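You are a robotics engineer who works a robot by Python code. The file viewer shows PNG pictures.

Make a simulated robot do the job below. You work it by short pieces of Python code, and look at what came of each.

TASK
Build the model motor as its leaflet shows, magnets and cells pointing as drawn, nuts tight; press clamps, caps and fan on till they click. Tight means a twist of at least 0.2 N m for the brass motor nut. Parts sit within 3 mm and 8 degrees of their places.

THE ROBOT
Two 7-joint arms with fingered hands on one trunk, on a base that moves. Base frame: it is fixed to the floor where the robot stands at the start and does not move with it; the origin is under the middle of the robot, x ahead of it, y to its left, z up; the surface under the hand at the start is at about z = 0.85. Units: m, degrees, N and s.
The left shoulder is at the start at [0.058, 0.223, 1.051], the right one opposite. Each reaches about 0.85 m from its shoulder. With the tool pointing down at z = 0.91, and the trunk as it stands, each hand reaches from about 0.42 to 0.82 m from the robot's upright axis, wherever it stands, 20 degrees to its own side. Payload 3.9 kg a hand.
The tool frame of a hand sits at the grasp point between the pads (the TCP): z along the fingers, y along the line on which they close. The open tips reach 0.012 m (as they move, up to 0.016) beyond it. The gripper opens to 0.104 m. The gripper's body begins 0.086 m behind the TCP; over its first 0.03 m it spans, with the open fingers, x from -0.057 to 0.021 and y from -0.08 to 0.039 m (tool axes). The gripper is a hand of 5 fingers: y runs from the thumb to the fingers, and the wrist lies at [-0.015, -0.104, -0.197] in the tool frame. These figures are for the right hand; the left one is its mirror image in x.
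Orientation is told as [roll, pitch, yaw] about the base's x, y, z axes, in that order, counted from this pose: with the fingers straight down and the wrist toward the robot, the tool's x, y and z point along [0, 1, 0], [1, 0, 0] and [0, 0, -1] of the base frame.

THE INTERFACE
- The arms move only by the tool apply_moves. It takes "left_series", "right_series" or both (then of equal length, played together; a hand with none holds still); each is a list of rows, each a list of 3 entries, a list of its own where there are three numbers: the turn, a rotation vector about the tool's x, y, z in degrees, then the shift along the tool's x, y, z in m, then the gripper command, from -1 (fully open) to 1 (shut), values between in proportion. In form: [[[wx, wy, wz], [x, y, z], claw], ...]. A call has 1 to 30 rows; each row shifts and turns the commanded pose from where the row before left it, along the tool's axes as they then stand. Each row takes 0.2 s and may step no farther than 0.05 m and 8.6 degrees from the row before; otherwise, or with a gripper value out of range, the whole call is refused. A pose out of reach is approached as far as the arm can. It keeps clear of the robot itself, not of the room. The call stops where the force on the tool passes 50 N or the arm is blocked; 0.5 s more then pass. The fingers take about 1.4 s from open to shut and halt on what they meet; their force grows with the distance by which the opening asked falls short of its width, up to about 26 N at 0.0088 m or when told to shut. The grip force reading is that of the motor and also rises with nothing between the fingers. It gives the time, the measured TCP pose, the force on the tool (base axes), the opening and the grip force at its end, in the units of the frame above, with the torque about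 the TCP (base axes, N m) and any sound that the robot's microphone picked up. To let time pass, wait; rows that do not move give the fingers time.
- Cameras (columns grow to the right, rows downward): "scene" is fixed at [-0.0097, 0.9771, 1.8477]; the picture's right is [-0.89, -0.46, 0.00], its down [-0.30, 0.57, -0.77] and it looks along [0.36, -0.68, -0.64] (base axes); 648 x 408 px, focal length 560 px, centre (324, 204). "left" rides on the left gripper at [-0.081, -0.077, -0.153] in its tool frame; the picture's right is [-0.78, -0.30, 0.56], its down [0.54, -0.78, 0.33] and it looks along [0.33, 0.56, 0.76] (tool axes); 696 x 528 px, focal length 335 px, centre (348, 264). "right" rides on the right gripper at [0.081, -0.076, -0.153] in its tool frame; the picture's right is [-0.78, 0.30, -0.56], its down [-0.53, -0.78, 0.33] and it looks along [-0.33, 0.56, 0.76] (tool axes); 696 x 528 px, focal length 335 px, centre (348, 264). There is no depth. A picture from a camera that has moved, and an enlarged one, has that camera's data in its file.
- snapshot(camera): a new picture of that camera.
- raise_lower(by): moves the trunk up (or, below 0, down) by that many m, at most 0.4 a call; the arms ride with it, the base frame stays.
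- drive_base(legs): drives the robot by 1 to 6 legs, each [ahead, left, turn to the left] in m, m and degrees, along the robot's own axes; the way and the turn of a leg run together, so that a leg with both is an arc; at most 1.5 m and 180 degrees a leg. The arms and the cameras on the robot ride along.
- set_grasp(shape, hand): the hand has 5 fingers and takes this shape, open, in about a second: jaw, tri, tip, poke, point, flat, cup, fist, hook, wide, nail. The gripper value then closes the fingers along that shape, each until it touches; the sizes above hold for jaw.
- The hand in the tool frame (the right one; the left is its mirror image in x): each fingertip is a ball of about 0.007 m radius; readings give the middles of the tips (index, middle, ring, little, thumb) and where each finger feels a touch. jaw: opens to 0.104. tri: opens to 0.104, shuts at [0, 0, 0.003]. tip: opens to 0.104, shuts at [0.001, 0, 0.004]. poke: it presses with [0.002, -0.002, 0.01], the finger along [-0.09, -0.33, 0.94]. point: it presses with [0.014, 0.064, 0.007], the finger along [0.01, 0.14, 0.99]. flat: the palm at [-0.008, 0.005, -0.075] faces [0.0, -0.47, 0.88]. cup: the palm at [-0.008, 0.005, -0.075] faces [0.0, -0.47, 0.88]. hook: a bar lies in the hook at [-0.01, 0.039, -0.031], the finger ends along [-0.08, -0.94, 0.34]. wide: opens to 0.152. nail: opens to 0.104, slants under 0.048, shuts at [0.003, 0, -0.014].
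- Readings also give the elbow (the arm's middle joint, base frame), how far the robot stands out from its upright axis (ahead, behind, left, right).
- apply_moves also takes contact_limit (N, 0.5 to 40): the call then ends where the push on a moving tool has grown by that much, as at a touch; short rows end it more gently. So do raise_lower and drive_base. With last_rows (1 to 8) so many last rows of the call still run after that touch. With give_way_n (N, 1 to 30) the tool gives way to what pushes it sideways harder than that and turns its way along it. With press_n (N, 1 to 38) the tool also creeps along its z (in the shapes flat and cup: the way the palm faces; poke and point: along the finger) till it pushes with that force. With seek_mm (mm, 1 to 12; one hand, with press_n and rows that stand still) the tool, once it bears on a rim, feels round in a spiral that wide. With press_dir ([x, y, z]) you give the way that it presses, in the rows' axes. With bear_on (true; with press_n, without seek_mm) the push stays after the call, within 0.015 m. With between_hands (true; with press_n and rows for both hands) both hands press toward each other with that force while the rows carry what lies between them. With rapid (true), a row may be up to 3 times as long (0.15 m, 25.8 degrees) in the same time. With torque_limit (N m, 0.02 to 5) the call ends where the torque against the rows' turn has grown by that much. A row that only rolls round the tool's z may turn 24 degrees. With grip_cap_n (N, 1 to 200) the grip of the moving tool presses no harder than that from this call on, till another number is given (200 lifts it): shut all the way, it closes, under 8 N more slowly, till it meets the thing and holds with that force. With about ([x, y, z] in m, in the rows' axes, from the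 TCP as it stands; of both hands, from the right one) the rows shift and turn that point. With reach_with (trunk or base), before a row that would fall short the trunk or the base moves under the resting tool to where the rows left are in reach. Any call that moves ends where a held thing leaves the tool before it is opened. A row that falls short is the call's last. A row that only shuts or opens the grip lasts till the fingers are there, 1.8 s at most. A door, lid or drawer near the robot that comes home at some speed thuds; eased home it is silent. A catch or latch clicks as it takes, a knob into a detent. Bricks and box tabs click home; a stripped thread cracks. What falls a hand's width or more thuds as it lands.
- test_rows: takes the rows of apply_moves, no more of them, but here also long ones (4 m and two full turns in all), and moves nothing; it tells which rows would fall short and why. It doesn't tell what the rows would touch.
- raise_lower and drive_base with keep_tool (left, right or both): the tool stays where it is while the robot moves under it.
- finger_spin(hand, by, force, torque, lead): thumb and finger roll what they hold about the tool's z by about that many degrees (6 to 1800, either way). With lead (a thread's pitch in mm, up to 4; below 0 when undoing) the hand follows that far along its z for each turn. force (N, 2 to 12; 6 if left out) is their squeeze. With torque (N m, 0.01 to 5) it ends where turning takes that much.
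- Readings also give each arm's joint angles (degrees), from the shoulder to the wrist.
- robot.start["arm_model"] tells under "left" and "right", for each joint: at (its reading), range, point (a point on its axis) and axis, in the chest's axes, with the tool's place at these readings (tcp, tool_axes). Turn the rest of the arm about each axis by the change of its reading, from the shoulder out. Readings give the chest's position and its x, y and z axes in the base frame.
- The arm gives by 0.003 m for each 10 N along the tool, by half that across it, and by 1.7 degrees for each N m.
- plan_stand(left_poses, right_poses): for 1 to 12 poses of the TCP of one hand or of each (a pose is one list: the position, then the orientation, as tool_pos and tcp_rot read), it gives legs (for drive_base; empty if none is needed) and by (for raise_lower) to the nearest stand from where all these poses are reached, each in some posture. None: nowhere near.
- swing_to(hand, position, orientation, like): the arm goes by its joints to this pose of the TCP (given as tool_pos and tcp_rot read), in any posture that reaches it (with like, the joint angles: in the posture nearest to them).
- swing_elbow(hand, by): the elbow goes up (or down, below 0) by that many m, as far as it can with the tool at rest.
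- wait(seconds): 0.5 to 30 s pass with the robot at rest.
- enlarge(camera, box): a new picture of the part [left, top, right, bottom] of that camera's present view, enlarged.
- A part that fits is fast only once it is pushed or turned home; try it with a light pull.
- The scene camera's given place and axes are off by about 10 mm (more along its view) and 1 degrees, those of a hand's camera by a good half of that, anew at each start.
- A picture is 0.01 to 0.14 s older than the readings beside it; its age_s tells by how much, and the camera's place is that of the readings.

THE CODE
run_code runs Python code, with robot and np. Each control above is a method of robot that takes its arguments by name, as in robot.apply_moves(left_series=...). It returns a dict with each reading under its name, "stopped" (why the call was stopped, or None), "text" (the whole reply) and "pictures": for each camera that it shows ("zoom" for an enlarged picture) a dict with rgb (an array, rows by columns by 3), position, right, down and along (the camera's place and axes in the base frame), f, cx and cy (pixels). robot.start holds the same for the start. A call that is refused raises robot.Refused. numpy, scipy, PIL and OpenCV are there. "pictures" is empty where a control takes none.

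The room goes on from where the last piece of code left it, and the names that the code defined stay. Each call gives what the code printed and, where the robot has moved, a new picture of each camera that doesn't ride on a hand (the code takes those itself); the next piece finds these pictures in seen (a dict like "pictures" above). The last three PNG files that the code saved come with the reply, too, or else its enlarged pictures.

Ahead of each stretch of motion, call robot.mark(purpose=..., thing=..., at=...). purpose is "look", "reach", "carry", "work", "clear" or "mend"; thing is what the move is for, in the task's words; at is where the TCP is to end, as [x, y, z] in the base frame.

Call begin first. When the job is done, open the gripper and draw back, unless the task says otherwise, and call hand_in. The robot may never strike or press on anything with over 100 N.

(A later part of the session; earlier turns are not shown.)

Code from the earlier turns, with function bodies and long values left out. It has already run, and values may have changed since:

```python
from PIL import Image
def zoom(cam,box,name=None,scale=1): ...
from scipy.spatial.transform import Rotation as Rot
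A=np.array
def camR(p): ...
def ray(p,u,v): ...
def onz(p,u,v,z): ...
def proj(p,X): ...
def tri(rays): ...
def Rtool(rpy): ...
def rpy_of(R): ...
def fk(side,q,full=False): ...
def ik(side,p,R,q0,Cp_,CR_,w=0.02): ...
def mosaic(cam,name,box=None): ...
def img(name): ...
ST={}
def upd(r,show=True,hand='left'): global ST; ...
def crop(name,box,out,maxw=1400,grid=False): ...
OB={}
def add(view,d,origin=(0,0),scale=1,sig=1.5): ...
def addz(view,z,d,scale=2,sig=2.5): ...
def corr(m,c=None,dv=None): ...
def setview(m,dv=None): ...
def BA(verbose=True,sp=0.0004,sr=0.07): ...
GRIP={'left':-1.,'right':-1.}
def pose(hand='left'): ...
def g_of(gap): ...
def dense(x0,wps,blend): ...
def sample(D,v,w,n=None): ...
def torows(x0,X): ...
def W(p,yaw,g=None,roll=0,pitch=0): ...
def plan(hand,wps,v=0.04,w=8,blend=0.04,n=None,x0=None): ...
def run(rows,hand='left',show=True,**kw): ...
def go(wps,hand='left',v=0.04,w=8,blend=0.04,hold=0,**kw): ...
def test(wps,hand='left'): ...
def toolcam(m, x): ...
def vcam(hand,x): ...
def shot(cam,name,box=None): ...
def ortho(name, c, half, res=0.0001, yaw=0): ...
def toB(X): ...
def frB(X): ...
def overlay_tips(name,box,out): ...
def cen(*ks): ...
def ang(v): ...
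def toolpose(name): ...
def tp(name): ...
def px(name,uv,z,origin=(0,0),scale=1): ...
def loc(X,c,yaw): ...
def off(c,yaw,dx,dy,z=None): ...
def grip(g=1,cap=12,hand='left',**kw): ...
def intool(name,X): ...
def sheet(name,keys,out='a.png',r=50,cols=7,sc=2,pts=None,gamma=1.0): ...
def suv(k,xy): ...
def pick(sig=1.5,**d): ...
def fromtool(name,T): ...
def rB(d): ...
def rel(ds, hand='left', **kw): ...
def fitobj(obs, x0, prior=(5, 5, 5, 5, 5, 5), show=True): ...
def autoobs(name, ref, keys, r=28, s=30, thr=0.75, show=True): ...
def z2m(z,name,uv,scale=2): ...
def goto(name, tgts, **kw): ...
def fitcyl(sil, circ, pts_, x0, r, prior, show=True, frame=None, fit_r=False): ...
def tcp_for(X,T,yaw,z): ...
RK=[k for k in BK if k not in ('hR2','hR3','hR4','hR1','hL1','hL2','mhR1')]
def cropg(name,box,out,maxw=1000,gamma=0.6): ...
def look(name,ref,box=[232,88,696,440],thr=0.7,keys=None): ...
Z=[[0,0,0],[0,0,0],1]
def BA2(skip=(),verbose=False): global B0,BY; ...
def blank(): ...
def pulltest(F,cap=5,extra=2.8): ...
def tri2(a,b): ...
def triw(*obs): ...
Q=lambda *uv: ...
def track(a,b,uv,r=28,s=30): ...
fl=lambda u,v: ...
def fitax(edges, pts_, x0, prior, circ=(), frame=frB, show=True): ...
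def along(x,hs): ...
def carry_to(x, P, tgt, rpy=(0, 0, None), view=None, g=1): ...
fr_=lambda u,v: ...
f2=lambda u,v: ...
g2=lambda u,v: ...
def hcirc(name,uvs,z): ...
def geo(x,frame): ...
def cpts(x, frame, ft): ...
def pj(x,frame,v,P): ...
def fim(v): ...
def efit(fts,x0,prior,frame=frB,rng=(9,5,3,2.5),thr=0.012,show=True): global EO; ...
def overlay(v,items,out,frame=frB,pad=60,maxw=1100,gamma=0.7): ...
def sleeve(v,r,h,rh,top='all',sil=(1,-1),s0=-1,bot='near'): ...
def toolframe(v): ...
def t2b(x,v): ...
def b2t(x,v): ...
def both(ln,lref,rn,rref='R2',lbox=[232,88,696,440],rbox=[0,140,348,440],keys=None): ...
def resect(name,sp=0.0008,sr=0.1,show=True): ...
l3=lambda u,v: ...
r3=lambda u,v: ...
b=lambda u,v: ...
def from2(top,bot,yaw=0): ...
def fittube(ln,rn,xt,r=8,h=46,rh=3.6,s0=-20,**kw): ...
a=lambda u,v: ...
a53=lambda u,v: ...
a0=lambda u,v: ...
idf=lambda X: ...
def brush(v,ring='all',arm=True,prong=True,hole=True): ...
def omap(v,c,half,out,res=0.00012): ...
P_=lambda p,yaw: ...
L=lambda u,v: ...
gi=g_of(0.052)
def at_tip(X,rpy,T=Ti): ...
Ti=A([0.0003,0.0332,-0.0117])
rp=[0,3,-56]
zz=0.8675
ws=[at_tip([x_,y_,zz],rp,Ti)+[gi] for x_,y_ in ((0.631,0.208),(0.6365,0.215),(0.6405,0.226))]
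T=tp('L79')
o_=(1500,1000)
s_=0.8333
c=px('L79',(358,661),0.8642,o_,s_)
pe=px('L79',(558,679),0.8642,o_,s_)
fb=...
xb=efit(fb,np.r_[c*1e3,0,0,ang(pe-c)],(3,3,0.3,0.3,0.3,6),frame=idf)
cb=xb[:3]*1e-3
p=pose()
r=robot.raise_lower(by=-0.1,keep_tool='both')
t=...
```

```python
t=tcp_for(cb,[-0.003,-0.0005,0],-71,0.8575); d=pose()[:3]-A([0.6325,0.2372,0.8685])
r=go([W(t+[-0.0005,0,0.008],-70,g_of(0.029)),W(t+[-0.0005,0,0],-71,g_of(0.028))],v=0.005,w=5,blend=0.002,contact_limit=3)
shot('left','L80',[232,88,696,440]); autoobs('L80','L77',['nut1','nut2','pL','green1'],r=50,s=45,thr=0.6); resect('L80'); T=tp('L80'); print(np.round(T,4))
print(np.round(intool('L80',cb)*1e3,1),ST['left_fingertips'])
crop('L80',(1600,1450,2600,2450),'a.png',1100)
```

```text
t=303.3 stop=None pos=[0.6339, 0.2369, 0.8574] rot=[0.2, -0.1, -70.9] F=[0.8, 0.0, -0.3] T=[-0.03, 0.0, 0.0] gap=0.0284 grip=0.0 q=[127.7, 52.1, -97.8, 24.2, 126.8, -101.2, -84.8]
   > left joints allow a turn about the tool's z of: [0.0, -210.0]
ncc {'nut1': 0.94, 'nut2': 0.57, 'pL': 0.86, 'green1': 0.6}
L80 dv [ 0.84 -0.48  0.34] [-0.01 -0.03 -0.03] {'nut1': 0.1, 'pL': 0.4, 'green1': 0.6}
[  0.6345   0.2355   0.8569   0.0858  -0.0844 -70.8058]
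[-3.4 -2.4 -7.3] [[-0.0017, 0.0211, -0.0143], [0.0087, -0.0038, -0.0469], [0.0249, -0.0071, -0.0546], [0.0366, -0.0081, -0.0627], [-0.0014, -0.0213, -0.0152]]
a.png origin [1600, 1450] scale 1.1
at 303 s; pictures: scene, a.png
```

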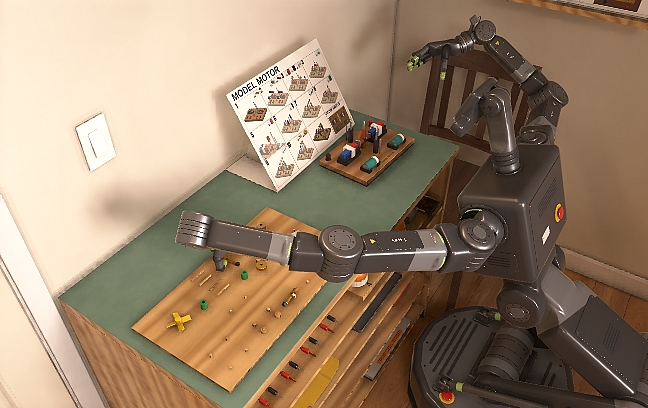

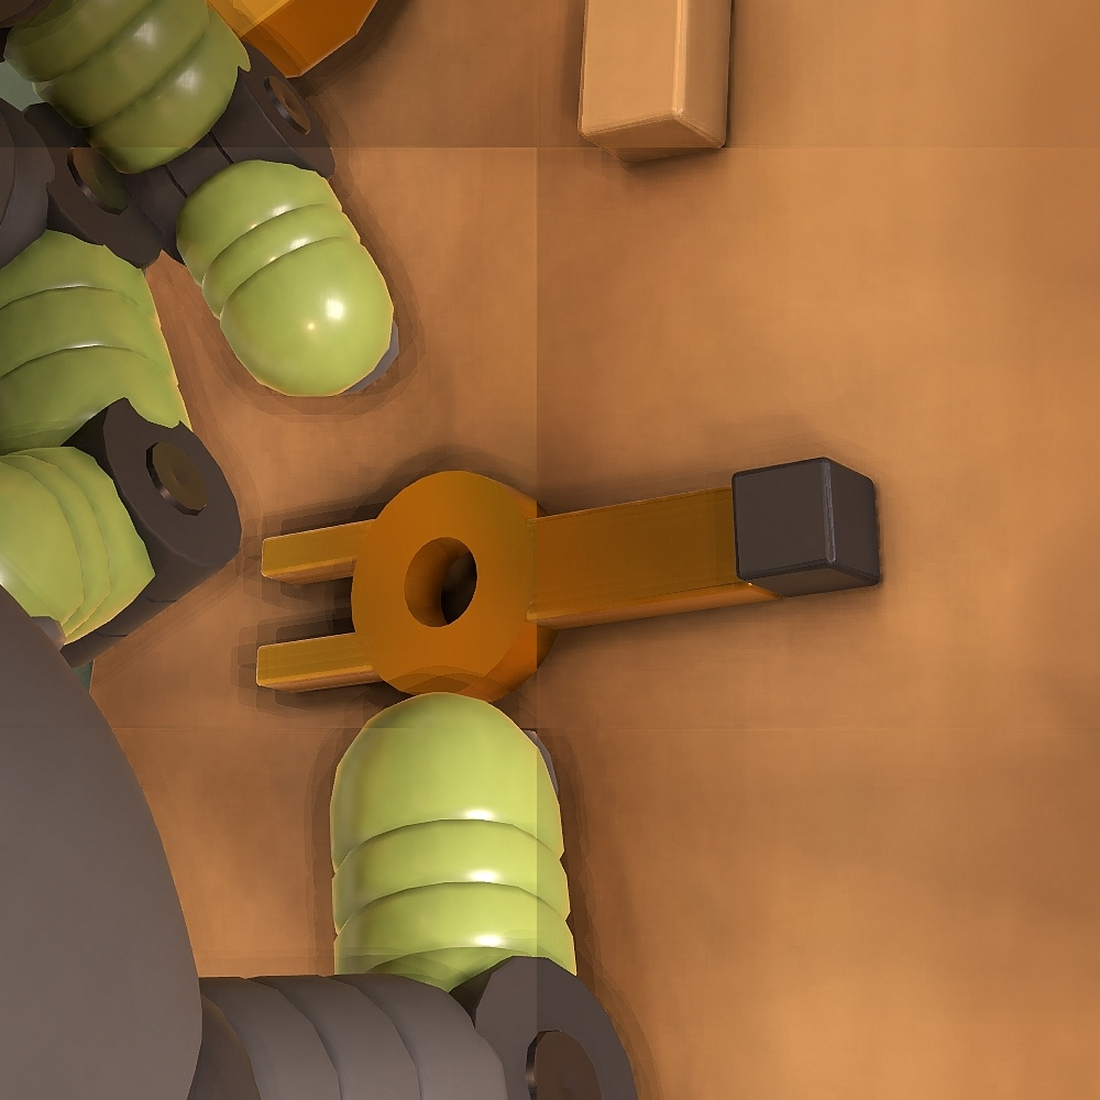

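```python
gg=GRIP['left']
r=run([[[0,0,0],[0,-0.001,0.001],gg]]*2)
r=run([[[0,0,0],[0,0,0],gg]]*4,press_n=3)
print(ST['left_fingertips'])
r=run([Z]*4,press_n=3,grip_cap_n=5)
print(ST['left_fingertips'])
shot('left','L81',[232,176,696,440])
crop('L81',(1600,1450,2600,2450),'a.png',1100)
```

```text
t=304.0 stop=None pos=[0.633, 0.2377, 0.8553] rot=[0.0, -0.2, -70.8] F=[0.2, -0.3, 0.1] T=[-0.02, 0.04, 0.02] gap=0.0285 grip=0.0 q=[127.4, 52.1, -97.7, 23.8, 126.7, -101.3, -85.3]
   > left joints allow a turn about the tool's z of: [0.0, -210.0]
t=305.2 stop=None pos=[0.6334, 0.236, 0.8513] rot=[0.1, -0.2, -70.9] F=[0.3, -0.3, 2.1] T=[-0.05, -0.01, 0.02] gap=0.0287 grip=0.2 q=[126.8, 52.4, -97.4, 24.2, 126.8, -100.8, -85.4]
   > left_touch: [[-0.0058, 0.0175, -0.0074], -, -, -, [-0.0024, -0.0224, -0.0069]]
   > left joints allow a turn about the tool's z of: [0.0, -210.0]
[[-0.0017, 0.0211, -0.0143], [0.0087, -0.0038, -0.0469], [0.0249, -0.0071, -0.0546], [0.0366, -0.0081, -0.0627], [-0.0014, -0.0213, -0.0152]]
t=306.5 stop=None pos=[0.6337, 0.2365, 0.8508] rot=[0.1, -0.2, -70.7] F=[1.6, 0.3, 3.3] T=[-0.03, -0.02, 0.01] gap=0.0136 grip=4.9 q=[126.8, 52.3, -97.4, 24.1, 126.8, -100.8, -85.4]
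   > left_touch: [[-0.0031, 0.0102, -0.0107], -, -, -, [-0.002, -0.0093, -0.0109]]
   > left joints allow a turn about the tool's z of: [0.0, -210.0]
[[-0.0039, 0.014, -0.0142], [0.0091, -0.0049, -0.0491], [0.0263, -0.0074, -0.0588], [0.0361, -0.0082, -0.0642], [-0.0035, -0.015, -0.0158]]
a.png origin [1600, 1450] scale 1.1
at 307 s; pictures: scene, a.png
```

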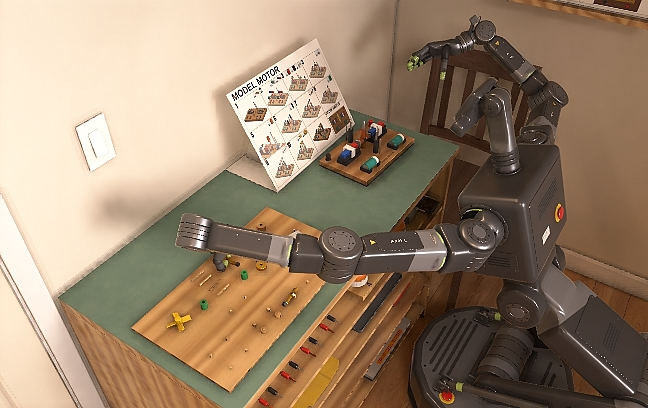

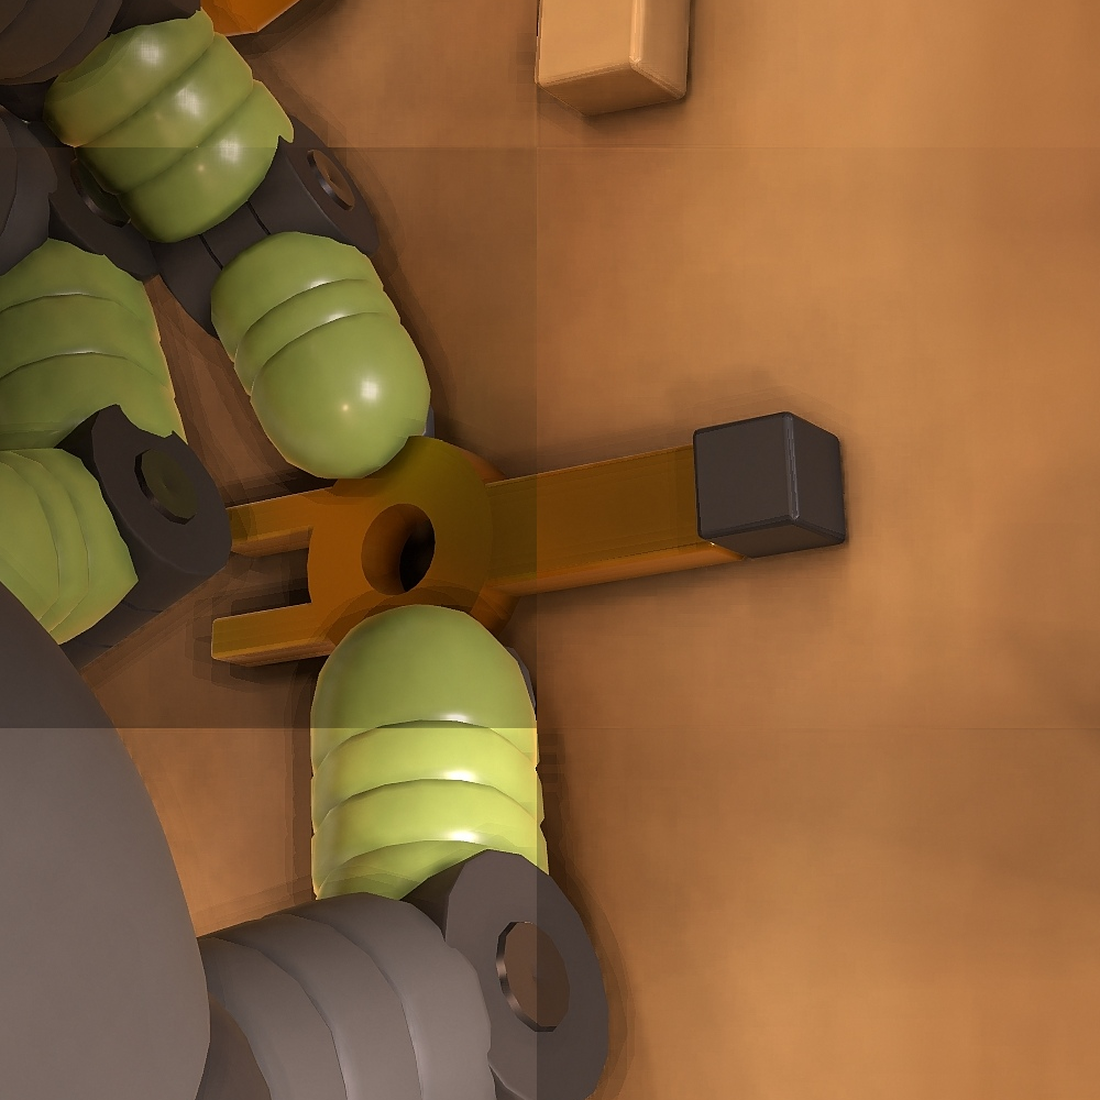

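```python
robot.mark(purpose="carry",thing="brush",at=[0.572,-0.345,0.963])
r=run([[[0,0,0],[0,0,-0.007],1],[[0,0,0],[-0.001,0.001,-0.008],1],Z])
print(ST['left_fingertips'])
shot('left','L82',[232,176,696,440])
crop('L82',(1600,1450,2600,2450),'a.png',1100)
ps=robot.snapshot(camera='scene')['pictures']['scene']; u,v=proj(ps,pose()[:3]+[0,0,0.01])[0]
S4=robot.enlarge(camera='scene',box=[int(u-44),int(v-34),int(u+36),int(v+26)])['pictures']['zoom']; Image.fromarray(S4['rgb']).resize((S4['rgb'].shape[1]*2,S4['rgb'].shape[0]*2),Image.LANCZOS).save('b.png')
```

```text
t=307.4 stop=None pos=[0.632, 0.2357, 0.864] rot=[0.1, -0.1, -70.7] F=[0.3, -0.7, 0.2] T=[0.0, 0.0, 0.03] gap=0.0115 grip=4.8 q=[128.4, 52.2, -97.0, 24.4, 125.9, -101.9, -84.3]
   > left_touch: [[-0.0016, 0.0068, -0.0092], -, -, -, [-0.0003, -0.0087, -0.008]]
   > left joints allow a turn about the tool's z of: [0.0, -200.0]
[[-0.0035, 0.0117, -0.0124], [0.0092, -0.0031, -0.0557], [0.0254, -0.0061, -0.0635], [0.036, -0.0073, -0.0688], [-0.0025, -0.015, -0.0146]]
a.png origin [1600, 1450] scale 1.1
at 307 s; pictures: scene, a.png, b.png
```

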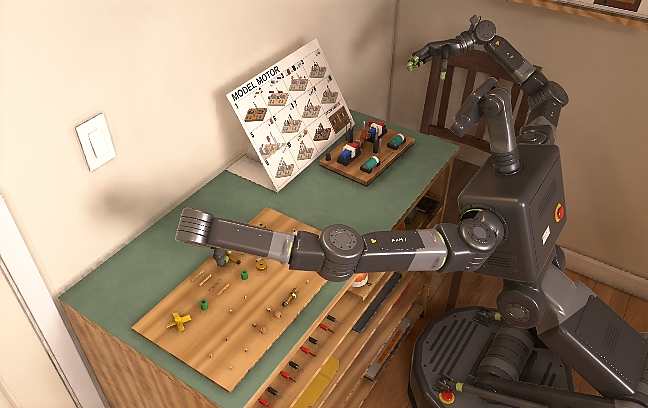

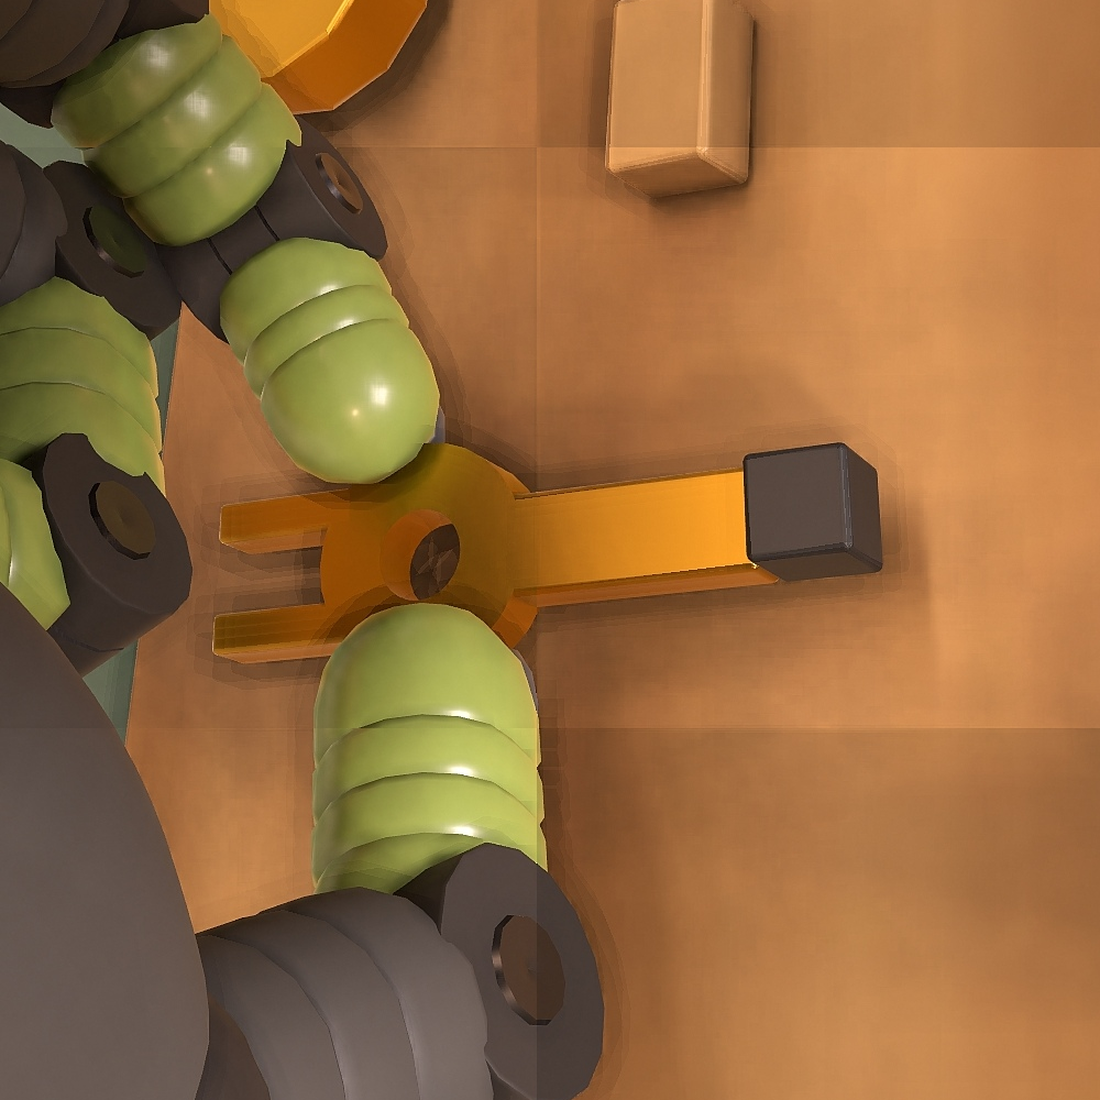

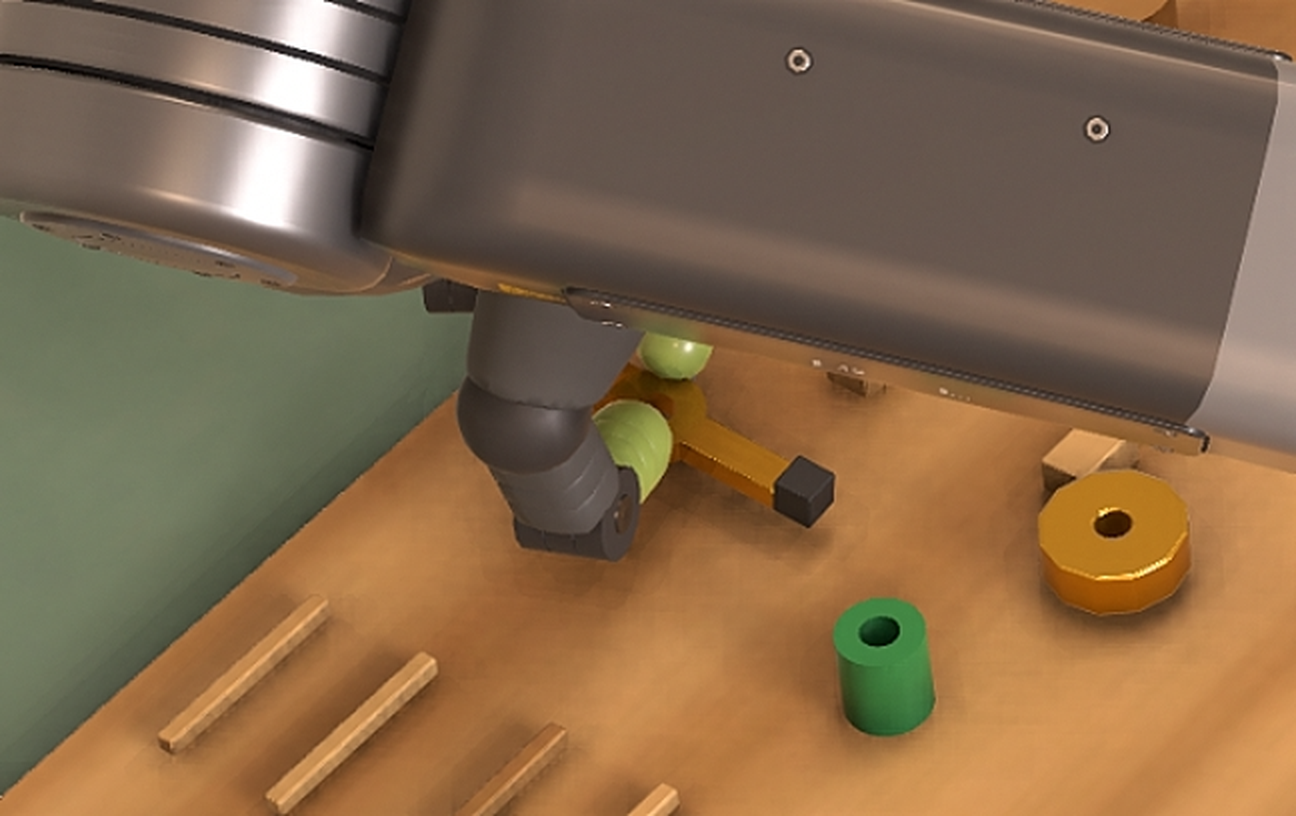

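```python
q=lambda u,v:A([1600,1450])+A([u,v])/1.1
c,R=geo(xb,idf)
for zz_ in (0.8662,0.8672,0.8682):
    print(zz_,[np.round((px('L80',q(*uv),zz_)-c)@R*1e3,1).tolist() for uv in ((733,474),(825,458),(833,563),(739,581))])
print([np.round((px('L80',q(*uv),0.8592)-c)@R*1e3,1).tolist() for uv in ((876,484),(880,583),(782,597))])
print([np.round((px('L80',q(*uv),0.8642)-c)@R*1e3,1).tolist() for uv in ((261,538),(261,577),(257,645),(257,686),(441,582))])
def brpts(v,Q,d):
    M={'h':(0,0,0),'p1':(-18.8,5.9,0),'p2':(-18.8,3.1,0),'p3':(-18.8,-3.1,0),'p4':(-18.8,-5.9,0),'c1':(28.2,3.8,3),'c2':(35.6,3.8,3),'c3':(35.6,-3.8,3),'c4':(28.2,-3.8,3),'b2':(35.8,3.8,-5),'b3':(35.8,-3.8,-5)}
    return [(v,M[k],Q(*uv)) for k,uv in d.items()]
pp=brpts('L82',q,dict(h=(421,556),p1=(220,505),p2=(221,541),p3=(213,615),p4=(214,654),c1=(744,456),c2=(842,443),c3=(850,549),c4=(751,563),b2=(877,469),b3=(882,570)))
xt=fitax([],pp,[-1,-3,10,0,0,-110],[3,3,2,20,20,20],frame=toolframe('L82'))[:6]
```

```text
0.8662 [[27.9, 4.1, 2.0], [35.4, 4.1, 2.0], [35.6, -3.5, 2.0], [28.1, -3.9, 2.0]]
0.8672 [[28.4, 3.7, 3.0], [35.9, 3.8, 3.0], [36.1, -3.8, 3.0], [28.6, -4.1, 3.0]]
0.8682 [[29.0, 3.4, 4.0], [36.4, 3.5, 4.0], [36.6, -4.0, 4.0], [29.2, -4.4, 4.0]]
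[[36.0, 3.7, -5.0], [35.8, -3.7, -5.0], [27.8, -3.7, -5.0]]
[[-19.1, 6.0, 0.1], [-18.9, 2.6, 0.1], [-18.9, -3.1, 0.1], [-18.7, -6.5, 0.1], [0.0, -0.1, 0.0]]
ax [  -1.42   -4.48   10.94    1.35    9.05 -110.52    0.  ] sd [0.26 0.27 0.5  0.64 0.47 0.15 1.  ] res [ 0.1 -0.8 -0.1  2.  -2.3 -0.2  2.1  1.3 -0.2 -2.5  0.6  0.8 -0.1  1.5 -0.9  0.6 -1.  -2.5 -0.2 -0.1  2.   0. ]
at 307 s; pictures: none, as the robot has not moved
```

```python
xc=t2b(xt,'L82'); print(xc)
w=carry_to(xc,(0,0,0),(46,0,981),(0,0,180),'L82'); print(np.round(w,3))
p=pose()
wps=[W(p[:3]+[-0.006,-0.01,0.025],-68,1),W([0.60,0.10,0.95],-66,1),list(frB([0.048,0.08,0.975]))+w[3:],w]
wl=list(w); wl[2]-=0.06
test(wps+[wl])
```

```text
[   4.3205  581.3156  873.9278    1.41      9.0759 -171.7376]
[  0.575  -0.345   0.97   -7.912   4.403 -79.152   1.   ]
every row is in reach
left fingertips at the last pose, as now bent (base frame): [[0.572, -0.356, 0.921], [0.588, -0.342, 0.963], [0.604, -0.336, 0.968], [0.615, -0.333, 0.973], [0.568, -0.33, 0.925]]
at 307 s; pictures: scene
```

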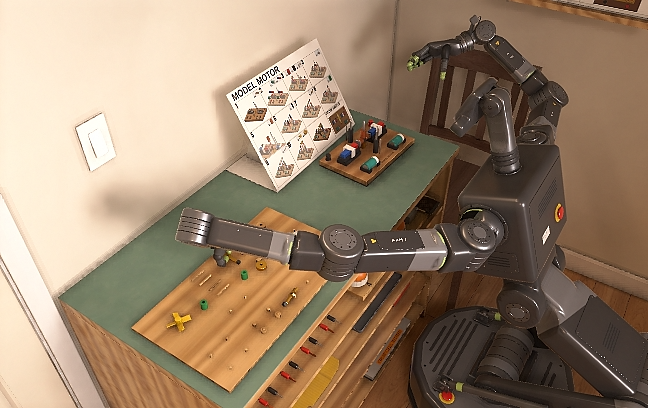

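```python
r=go(wps,v=0.028,w=3,blend=0.02,hold=1); LE=pose()[:3]-w[:3]; print(LE,ST['left_elbow'])
shot('left','L83',[232,88,696,440]); shot('right','R37',[0,140,348,440]); autoobs('R37','R32',RK,r=40,s=45,thr=0.7,show=False); resect('R37')
crop('L83',(1500,1100,3400,2640),'a.png',1400)
cropg('R37',(400,1150,1400,2050),'b.png',1100,0.7)
```

```text
t=312.9 stop=None pos=[0.5713, -0.3461, 0.9679] rot=[-8.0, 4.4, -79.6] F=[-0.1, -0.3, 0.2] T=[0.0, 0.0, 0.02] gap=0.0116 grip=4.9 q=[138.5, 5.3, -95.3, 48.0, 133.7, -80.0, -23.9]
   > left_touch: [[0.0007, 0.0067, -0.0086], -, -, -, [-0.0004, -0.01, -0.0084]]
   > left joints allow a turn about the tool's z of: [20.0, -100.0]
[-0.0036 -0.0015 -0.0026] [0.3959, -0.0295, 1.0799]
R37 dv [-0.3  -0.14  0.07] [ 0.06  0.05 -0.09] {'bFL': 0.8, 'hL4': 1.3, 'pinF': 1.1, 'pinR': 1.5, 'postF': 1.1, 'bBR': 1.1, 'mhR2': 1.2}
a.png origin [1500, 1100] scale 0.7368
b.png origin [400, 1150] scale 1.1
at 313 s; pictures: scene, a.png, b.png
```

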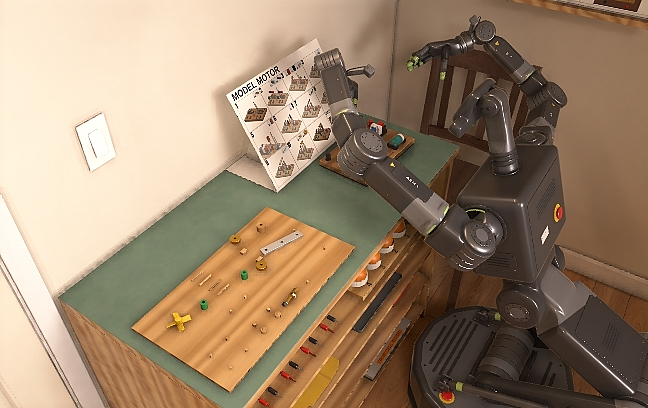

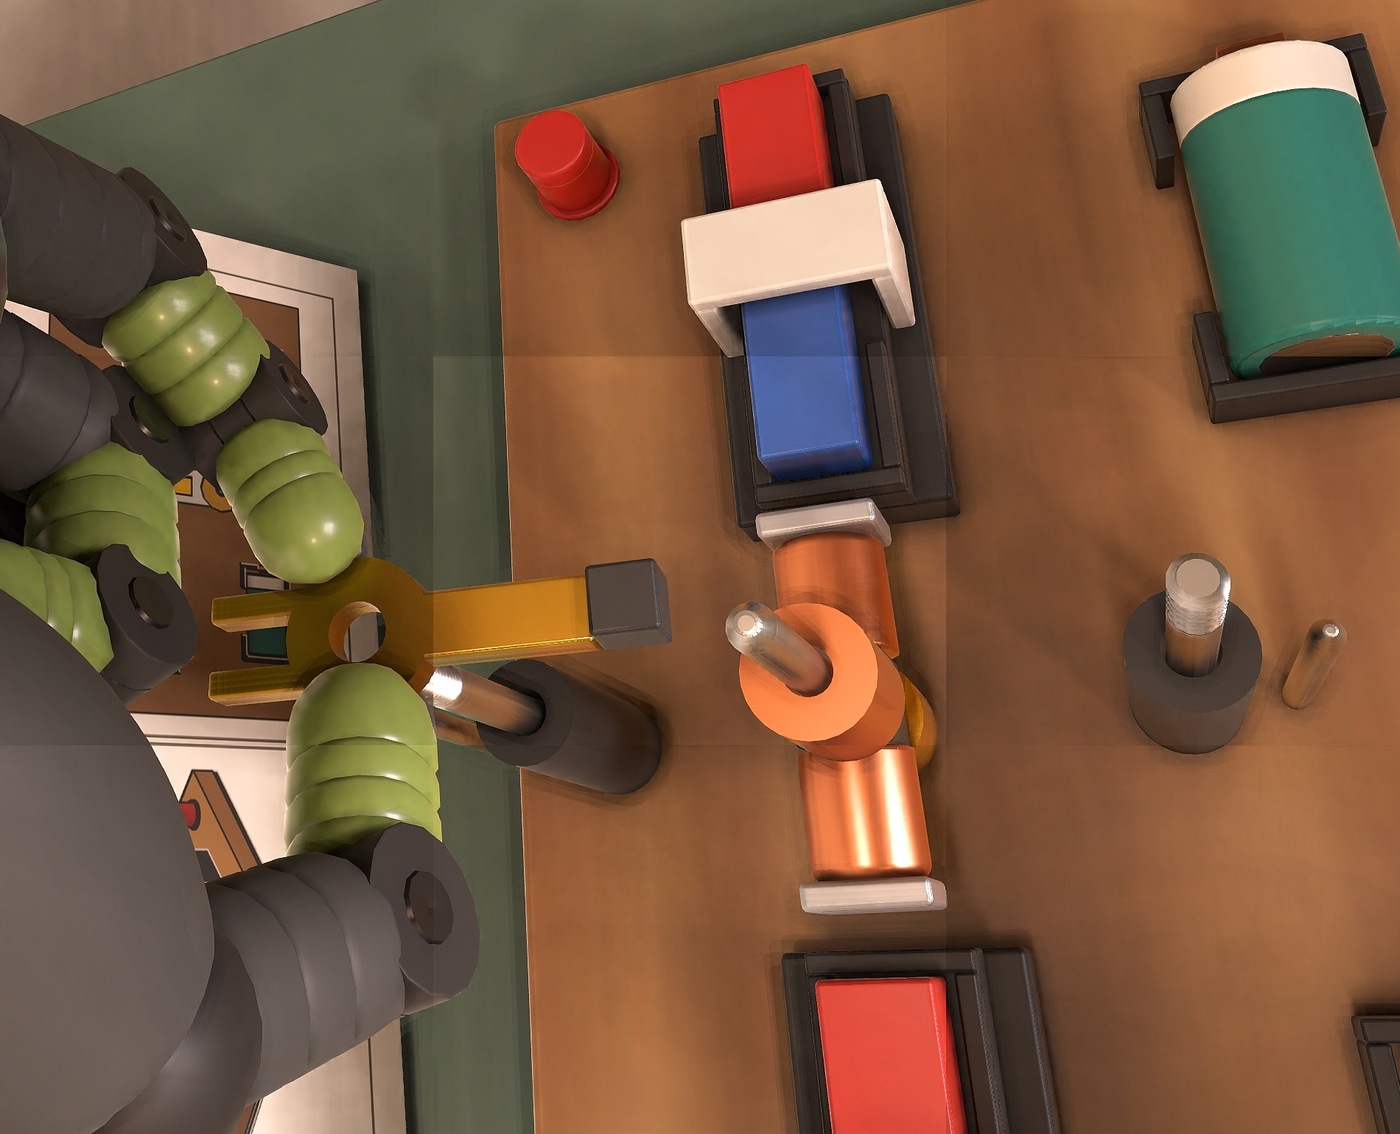

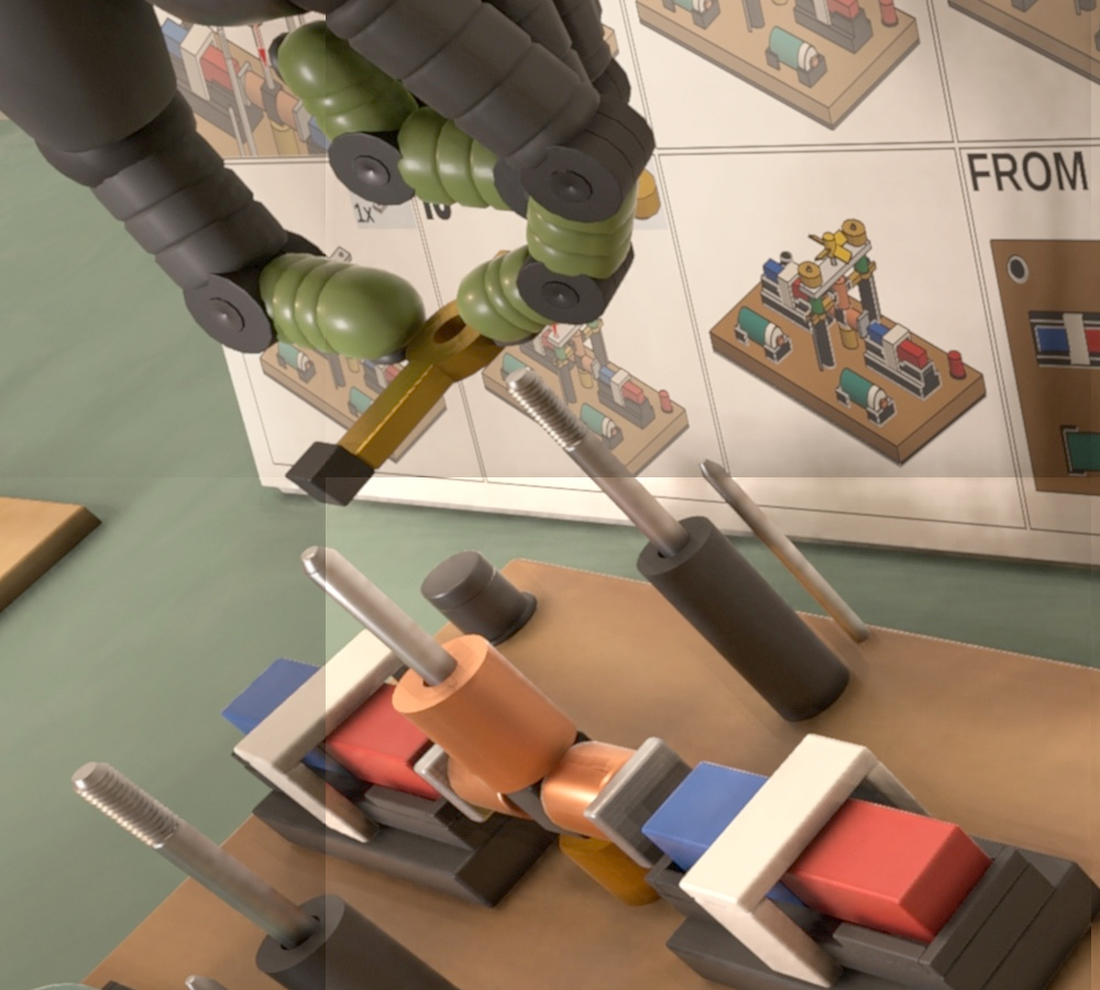

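```python
add('L83',{'postF':(1197,578),'pinF':(1330,629),'bBR':(496,124),'gR_rf':(719,85),'gR_rn':(807,64),'gR_bf':(761,459),'gL_rf':(816,980),'gL_rn':(941,979)},(1500,1100),0.7368)
resect('L83'); print(np.round(toB(tp('L83')[:3])*1e3,2),tp('L83')[3:])
cropg('L83',(1750,1800,2450,2100),'a.png',1400,0.7)
cropg('R37',(640,1360,960,1640),'b.png',1280,0.6)
```

```text
L83 dv [ 0.96  0.71 -0.82] [ 0.16  0.03 -0.07] {'postF': 0.6, 'pinF': 0.2, 'bBR': 2.5, 'gR_rf': 1.2, 'gR_rn': 3.0, 'gR_bf': 2.3, 'gL_rf': 4.0, 'gL_rn': 12.4}
[ 46.13  -0.87 967.16] [ -7.9985   4.5849 -79.5939]
a.png origin [1750, 1800] scale 2.0
b.png origin [640, 1360] scale 4.0
at 313 s; pictures: a.png, b.png
```

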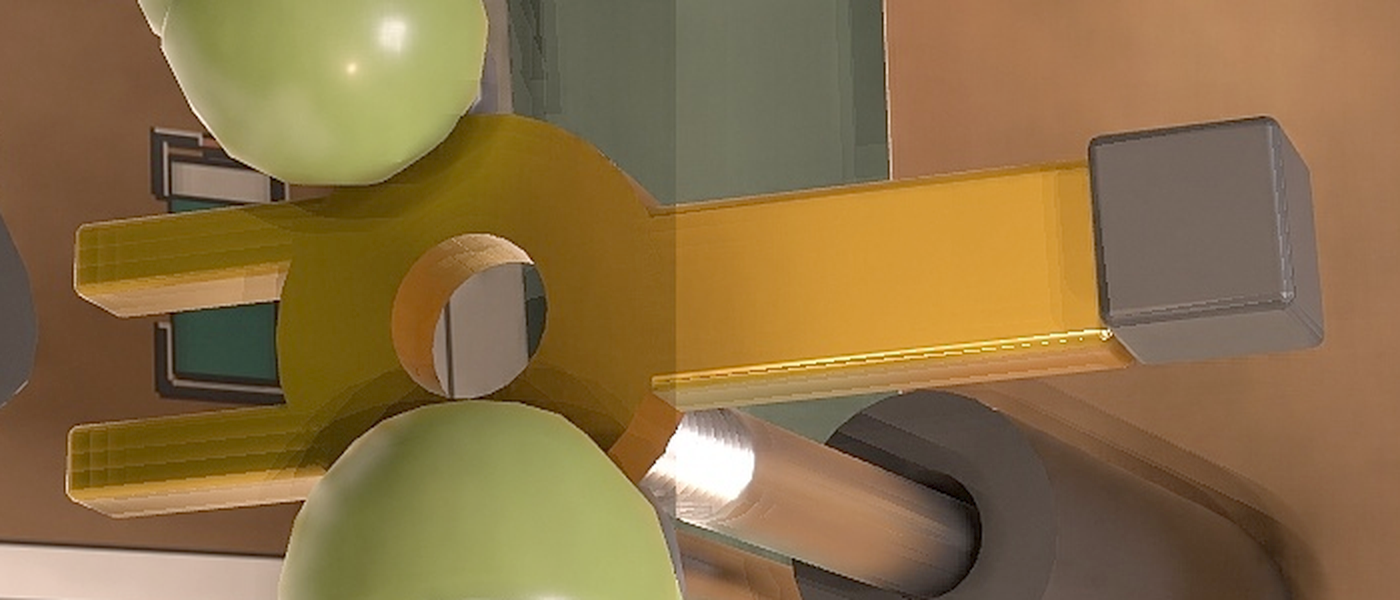

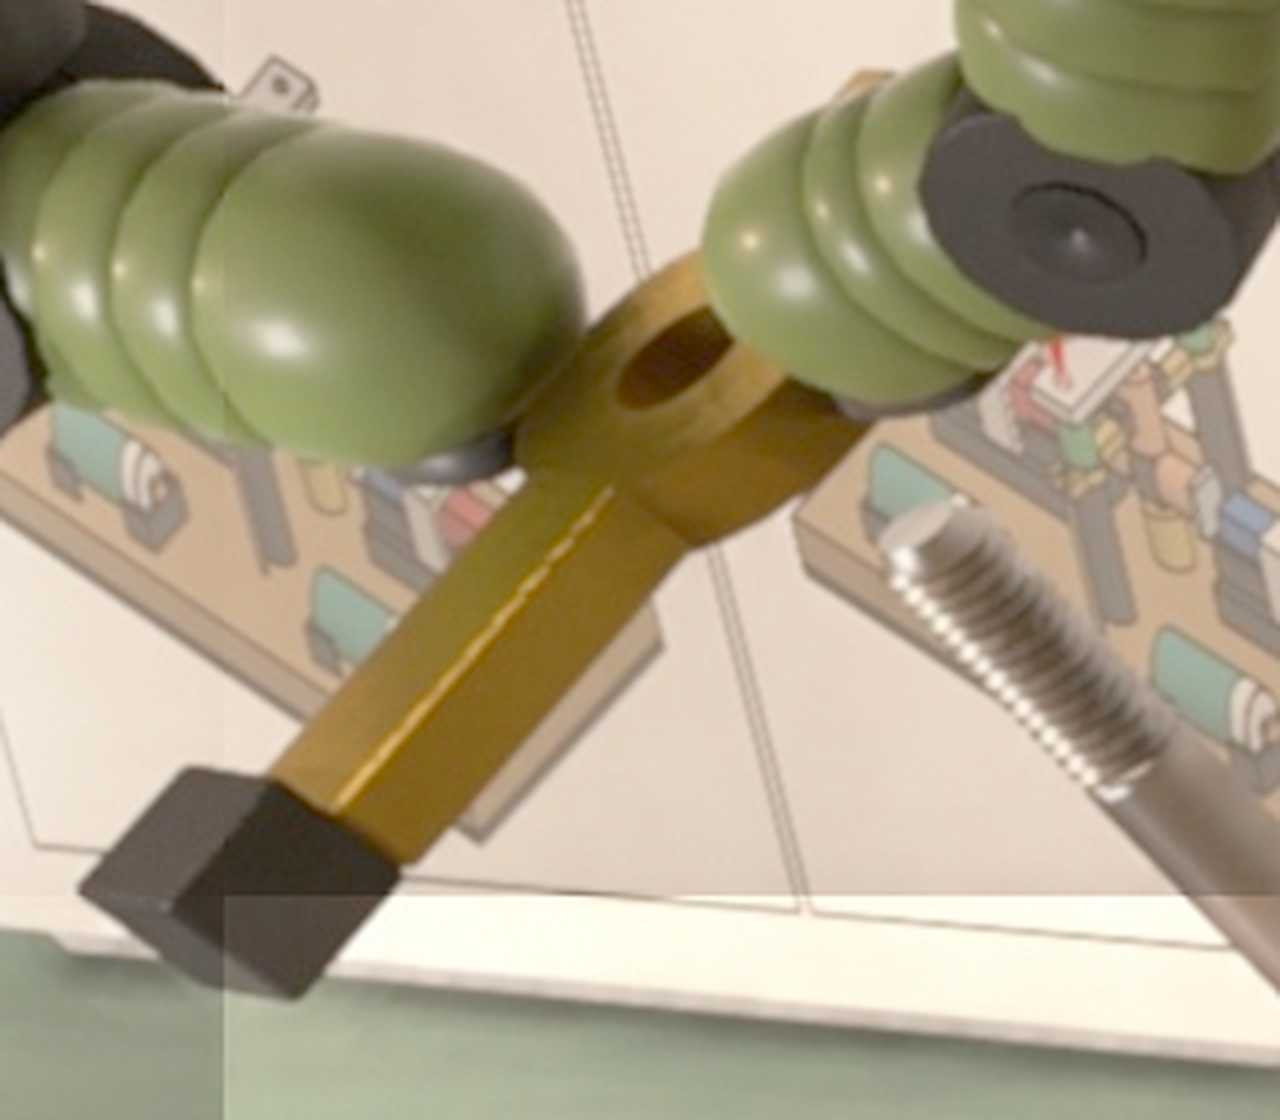

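```python
del OB[('L83','gL_rn')]; resect('L83')
q=lambda u,v:A([1750,1800])+A([u,v])/2.0; q2=lambda u,v:A([640,1360])+A([u,v])/4.0
pp=brpts('L83',q,dict(h=(469,316),p1=(76,226),p2=(73,291),p3=(69,429),p4=(66,494),c1=(1088,139),c2=(1274,116),c3=(1293,302),c4=(1106,326)))+brpts('R37',q2,dict(h=(675,357),c1=(280,782),c2=(172,908),c3=(78,888),c4=(187,768)))
x0=t2b(xt,'L83'); x0[5]%=360
xc=fitax([],pp,x0,[3,3,3,20,20,20])[:6]; xt=b2t(xc,'L83'); print(xt)
R=Rot.from_euler('xyz',xc[3:],degrees=True); print(np.round(xc[:3]+R.apply([[0,0,-5],[-15,0,0],[36,0,0]]),2))
print('middle DIP',np.round(intool('L83',frB(tri2(('L83',A([1500,1100])+A([152,600])/0.7368),('R37',A([400,1150])+A([371,172])/1.1))[0]*1e-3))*1e3,1))
print('post',toB(px('R37',q2(920,525),0.9636))*1e3)
```

```text
L83 dv [ 1.04  0.82 -0.89] [ 0.13  0.08 -0.01] {'postF': 1.2, 'pinF': 1.1, 'bBR': 2.3, 'gR_rf': 1.2, 'gR_rn': 3.1, 'gR_bf': 2.3, 'gL_rf': 2.4}
ax [ 42.88  -0.95 978.67  -0.99   7.62 181.24   0.  ] sd [0.06 0.05 0.11 1.12 0.21 0.12 1.  ] res [ 0.9 -0.  -0.8  1.2 -0.1 -0.5 -0.  -0.   0.6 -0.5  2.1 -0.  -1.4  1.2 -1.9  0.6  0.3 -2.  -0.4 -0.4 -0.4 -0.3 -0.4 -0.1  0.3  1.3 -0.   0. ]
[  -1.8437   -4.6574   10.9756    0.7782   16.7095 -108.7178]
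[[ 43.54  -0.85 973.72]
 [ 57.74  -0.63 980.66]
 [  7.2   -1.73 973.9 ]]
middle DIP [  0.3  -1.8 -40.2]
post [ 46.5005   0.8105 963.6   ]
at 313 s; pictures: none, as the robot has not moved
```

```python
def brfit(ln,rn,xt,prev,show=True):
    # edges in the left view, the carbon block and the arm in the right one
    f=[('c',ln,0,3.6,'all'),('l',ln,(11,3.95,0),(27,3.95,0)),('l',ln,(-10,5.95,0),(-18,5.95,0)),('l',ln,(-10,-3.05,0),(-18,-3.05,0)),('l',ln,(29,3.9,3),(35,3.9,3)),('l',ln,(-18.9,3.4,0),(-18.9,5.6,0)),('l',ln,(-18.9,-3.4,0),(-18.9,-5.6,0)),('l',ln,(28.1,-3,3),(28.1,3,3))]
    if rn: f+=[('l',rn,(10,3.9,-4.9),(27,3.9,-4.9)),('l',rn,(12,-3.9,0),(27,-3.9,0)),('l',rn,(29,-3.9,2.9),(35,-3.9,2.9)),('l',rn,(35.8,-3.8,2.5),(35.8,-3.8,-4)),('c',rn,0,3.6,'all')]
    x0=t2b(xt,ln); x0[5]=(x0[5]+90)%360-90
    x=efit(f,x0,(2,2,2,4,6,3),rng=(14,9,5,3,2.5),show=show); R=Rot.from_euler('xyz',x[3:],degrees=True); print(np.round(x[:3]+R.apply([[0,0,-5],[-15,0,0],[36,0,-5]]),2).tolist()); return x,f
w=carry_to(xc,(0,0,-5),(46.1,0.1,966.8),(0,1.5,180),'L83'); w[:3]=list(A(w[:3])+0.3*LE); print(np.round(w,4)); test([w])
r=go([w],v=0.004,w=2,hold=1)
both('L84','L83','R38',rref='R32')
xc,f=brfit('L84','R38',xt,xc); xt=b2t(xc,'L84'); print(xt)
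overlay('L84',[(xc,f)],'a.png',maxw=1100,pad=70); overlay('R38',[(xc,f)],'b.png',maxw=900,pad=70)
```

```text
[  0.5722  -0.3461   0.96   -14.1394   5.3956 -81.4459   1.    ]
every row is in reach
left fingertips at the last pose, as now bent (base frame): [[0.575, -0.357, 0.975], [0.595, -0.342, 1.015], [0.611, -0.338, 1.018], [0.624, -0.335, 1.02], [0.571, -0.33, 0.978]]
t=315.0 stop=None pos=[0.5722, -0.3436, 0.9595] rot=[-13.8, 5.6, -81.2] F=[-0.2, 0.0, -0.1] T=[0.01, 0.01, 0.01] gap=0.0116 grip=4.8 q=[135.6, 1.9, -93.9, 39.1, 135.9, -86.7, -26.6]
   > left_touch: [[0.001, 0.0066, -0.0079], -, -, -, [-0.0001, -0.0097, -0.0075]]
   > left joints allow a turn about the tool's z of: [10.0, -100.0]
L84 dv [ 0.1   0.61 -0.72] [ 0.08  0.09 -0.04] {'pinF': 0.9, 'postF': 1.3, 'bBR': 1.2, 'gL_rf': 1.9, 'gR_bf': 2.6, 'gR_rn': 5.1}
tool [ 46.11   1.05 959.82] [-14.05   5.68 -81.31]
efit [ 44.18   1.07 971.52  -0.35   1.87 179.92] sd [0.04 0.03 0.07 0.77 0.15 0.09] [(30, 0.5), (5, 1.5), (10, 0.7), (11, 0.3), (14, 0.1), (14, 0.3), (14, 0.2), (12, 0.2), (6, 1.2), (5, 0.6), (11, 0.1), (14, 0.3), (26, 0.6)]
[[44.35, 1.1, 966.52], [59.18, 1.05, 972.01], [8.37, 1.15, 965.35]]
[  -1.7717   -4.5801   10.788     0.5385   16.9758 -108.877 ]
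a.png origin [1712, 1790] scale 1.4946
b.png origin [607, 1387] scale 2.8391
at 315 s; pictures: scene, a.png, b.png
```

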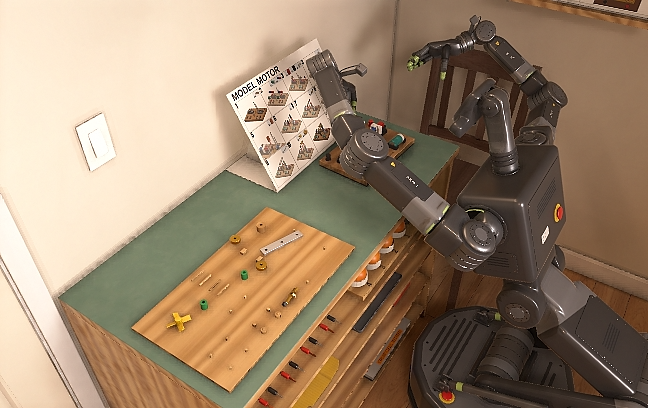

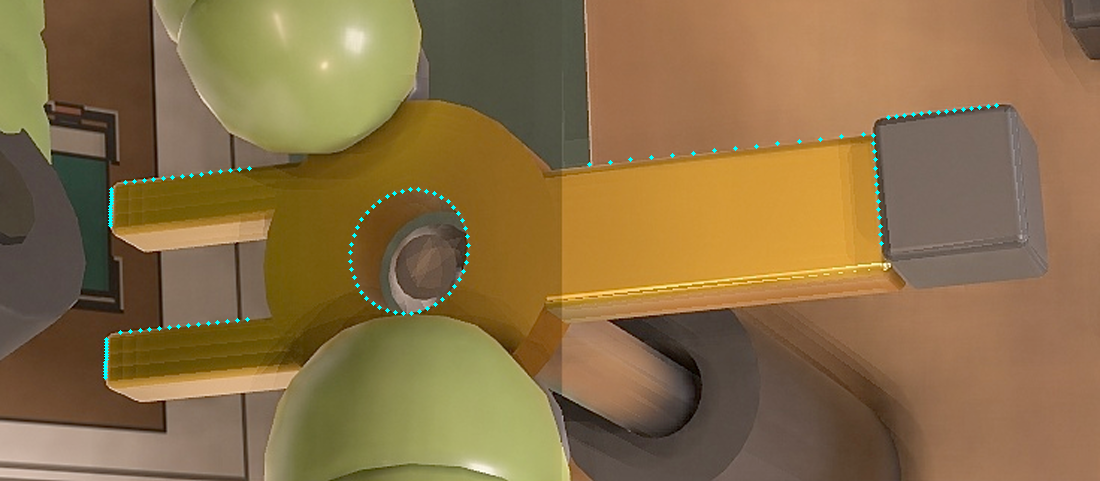

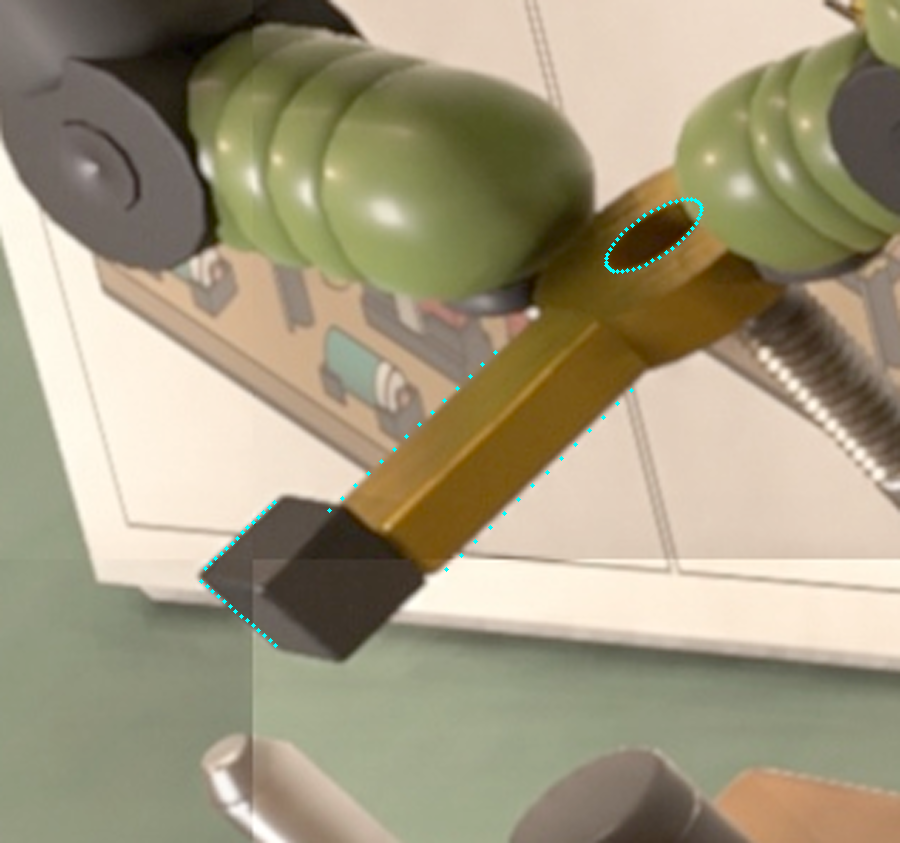

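```python
r=rel([(1.8,-1.0,-1.0),(1.8,-1.0,-12)],v=0.002,blend=0.0003,contact_limit=3)
both('L85','L83','R39',rref='R32')
xc,f=brfit('L85','R39',xt,xc); xt=b2t(xc,'L85'); print(xt)
overlay('L85',[(xc,f)],'a.png',maxw=1100,pad=120); overlay('R39',[(xc,f)],'b.png',maxw=900,pad=110)
```

```text
t=317.3 stop=None pos=[0.5741, -0.3458, 0.9491] rot=[-13.8, 5.6, -81.2] F=[0.9, -0.7, 0.1] T=[0.02, -0.01, 0.02] gap=0.0116 grip=5.4 q=[134.6, 2.7, -93.8, 41.1, 135.2, -85.3, -26.3]
   > left_touch: [[0.0004, 0.0072, -0.0082], -, -, -, [0.0, -0.0097, -0.0076]]
   > left joints allow a turn about the tool's z of: [10.0, -100.0]
L85 dv [-1.39  0.64  0.43] [0.04 0.13 0.  ] {'pinF': 1.4, 'postF': 1.2, 'bBR': 1.1, 'gL_rf': 1.6, 'gR_bf': 2.2}
tool [ 47.45   0.89 948.56] [-13.94   5.68 -81.25]
efit [ 45.4    0.98 960.42  -0.95   2.33 180.08] sd [0.04 0.04 0.08 0.79 0.16 0.09] [(24, 0.4), (7, 1.2), (11, 0.2), (9, 0.3), (13, 0.1), (13, 0.0), (14, 0.1), (13, 0.2), (3, 1.7), (6, 1.0), (13, 0.1), (13, 0.5), (15, 0.7)]
[[45.6, 1.07, 955.43], [60.38, 1.01, 961.03], [9.63, 1.02, 953.96]]
[  -1.9092   -4.6885   10.9229    0.0006   17.3274 -108.7531]
a.png origin [1662, 1740] scale 1.3126
b.png origin [617, 1383] scale 2.3136
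at 317 s; pictures: scene, a.png, b.png
```

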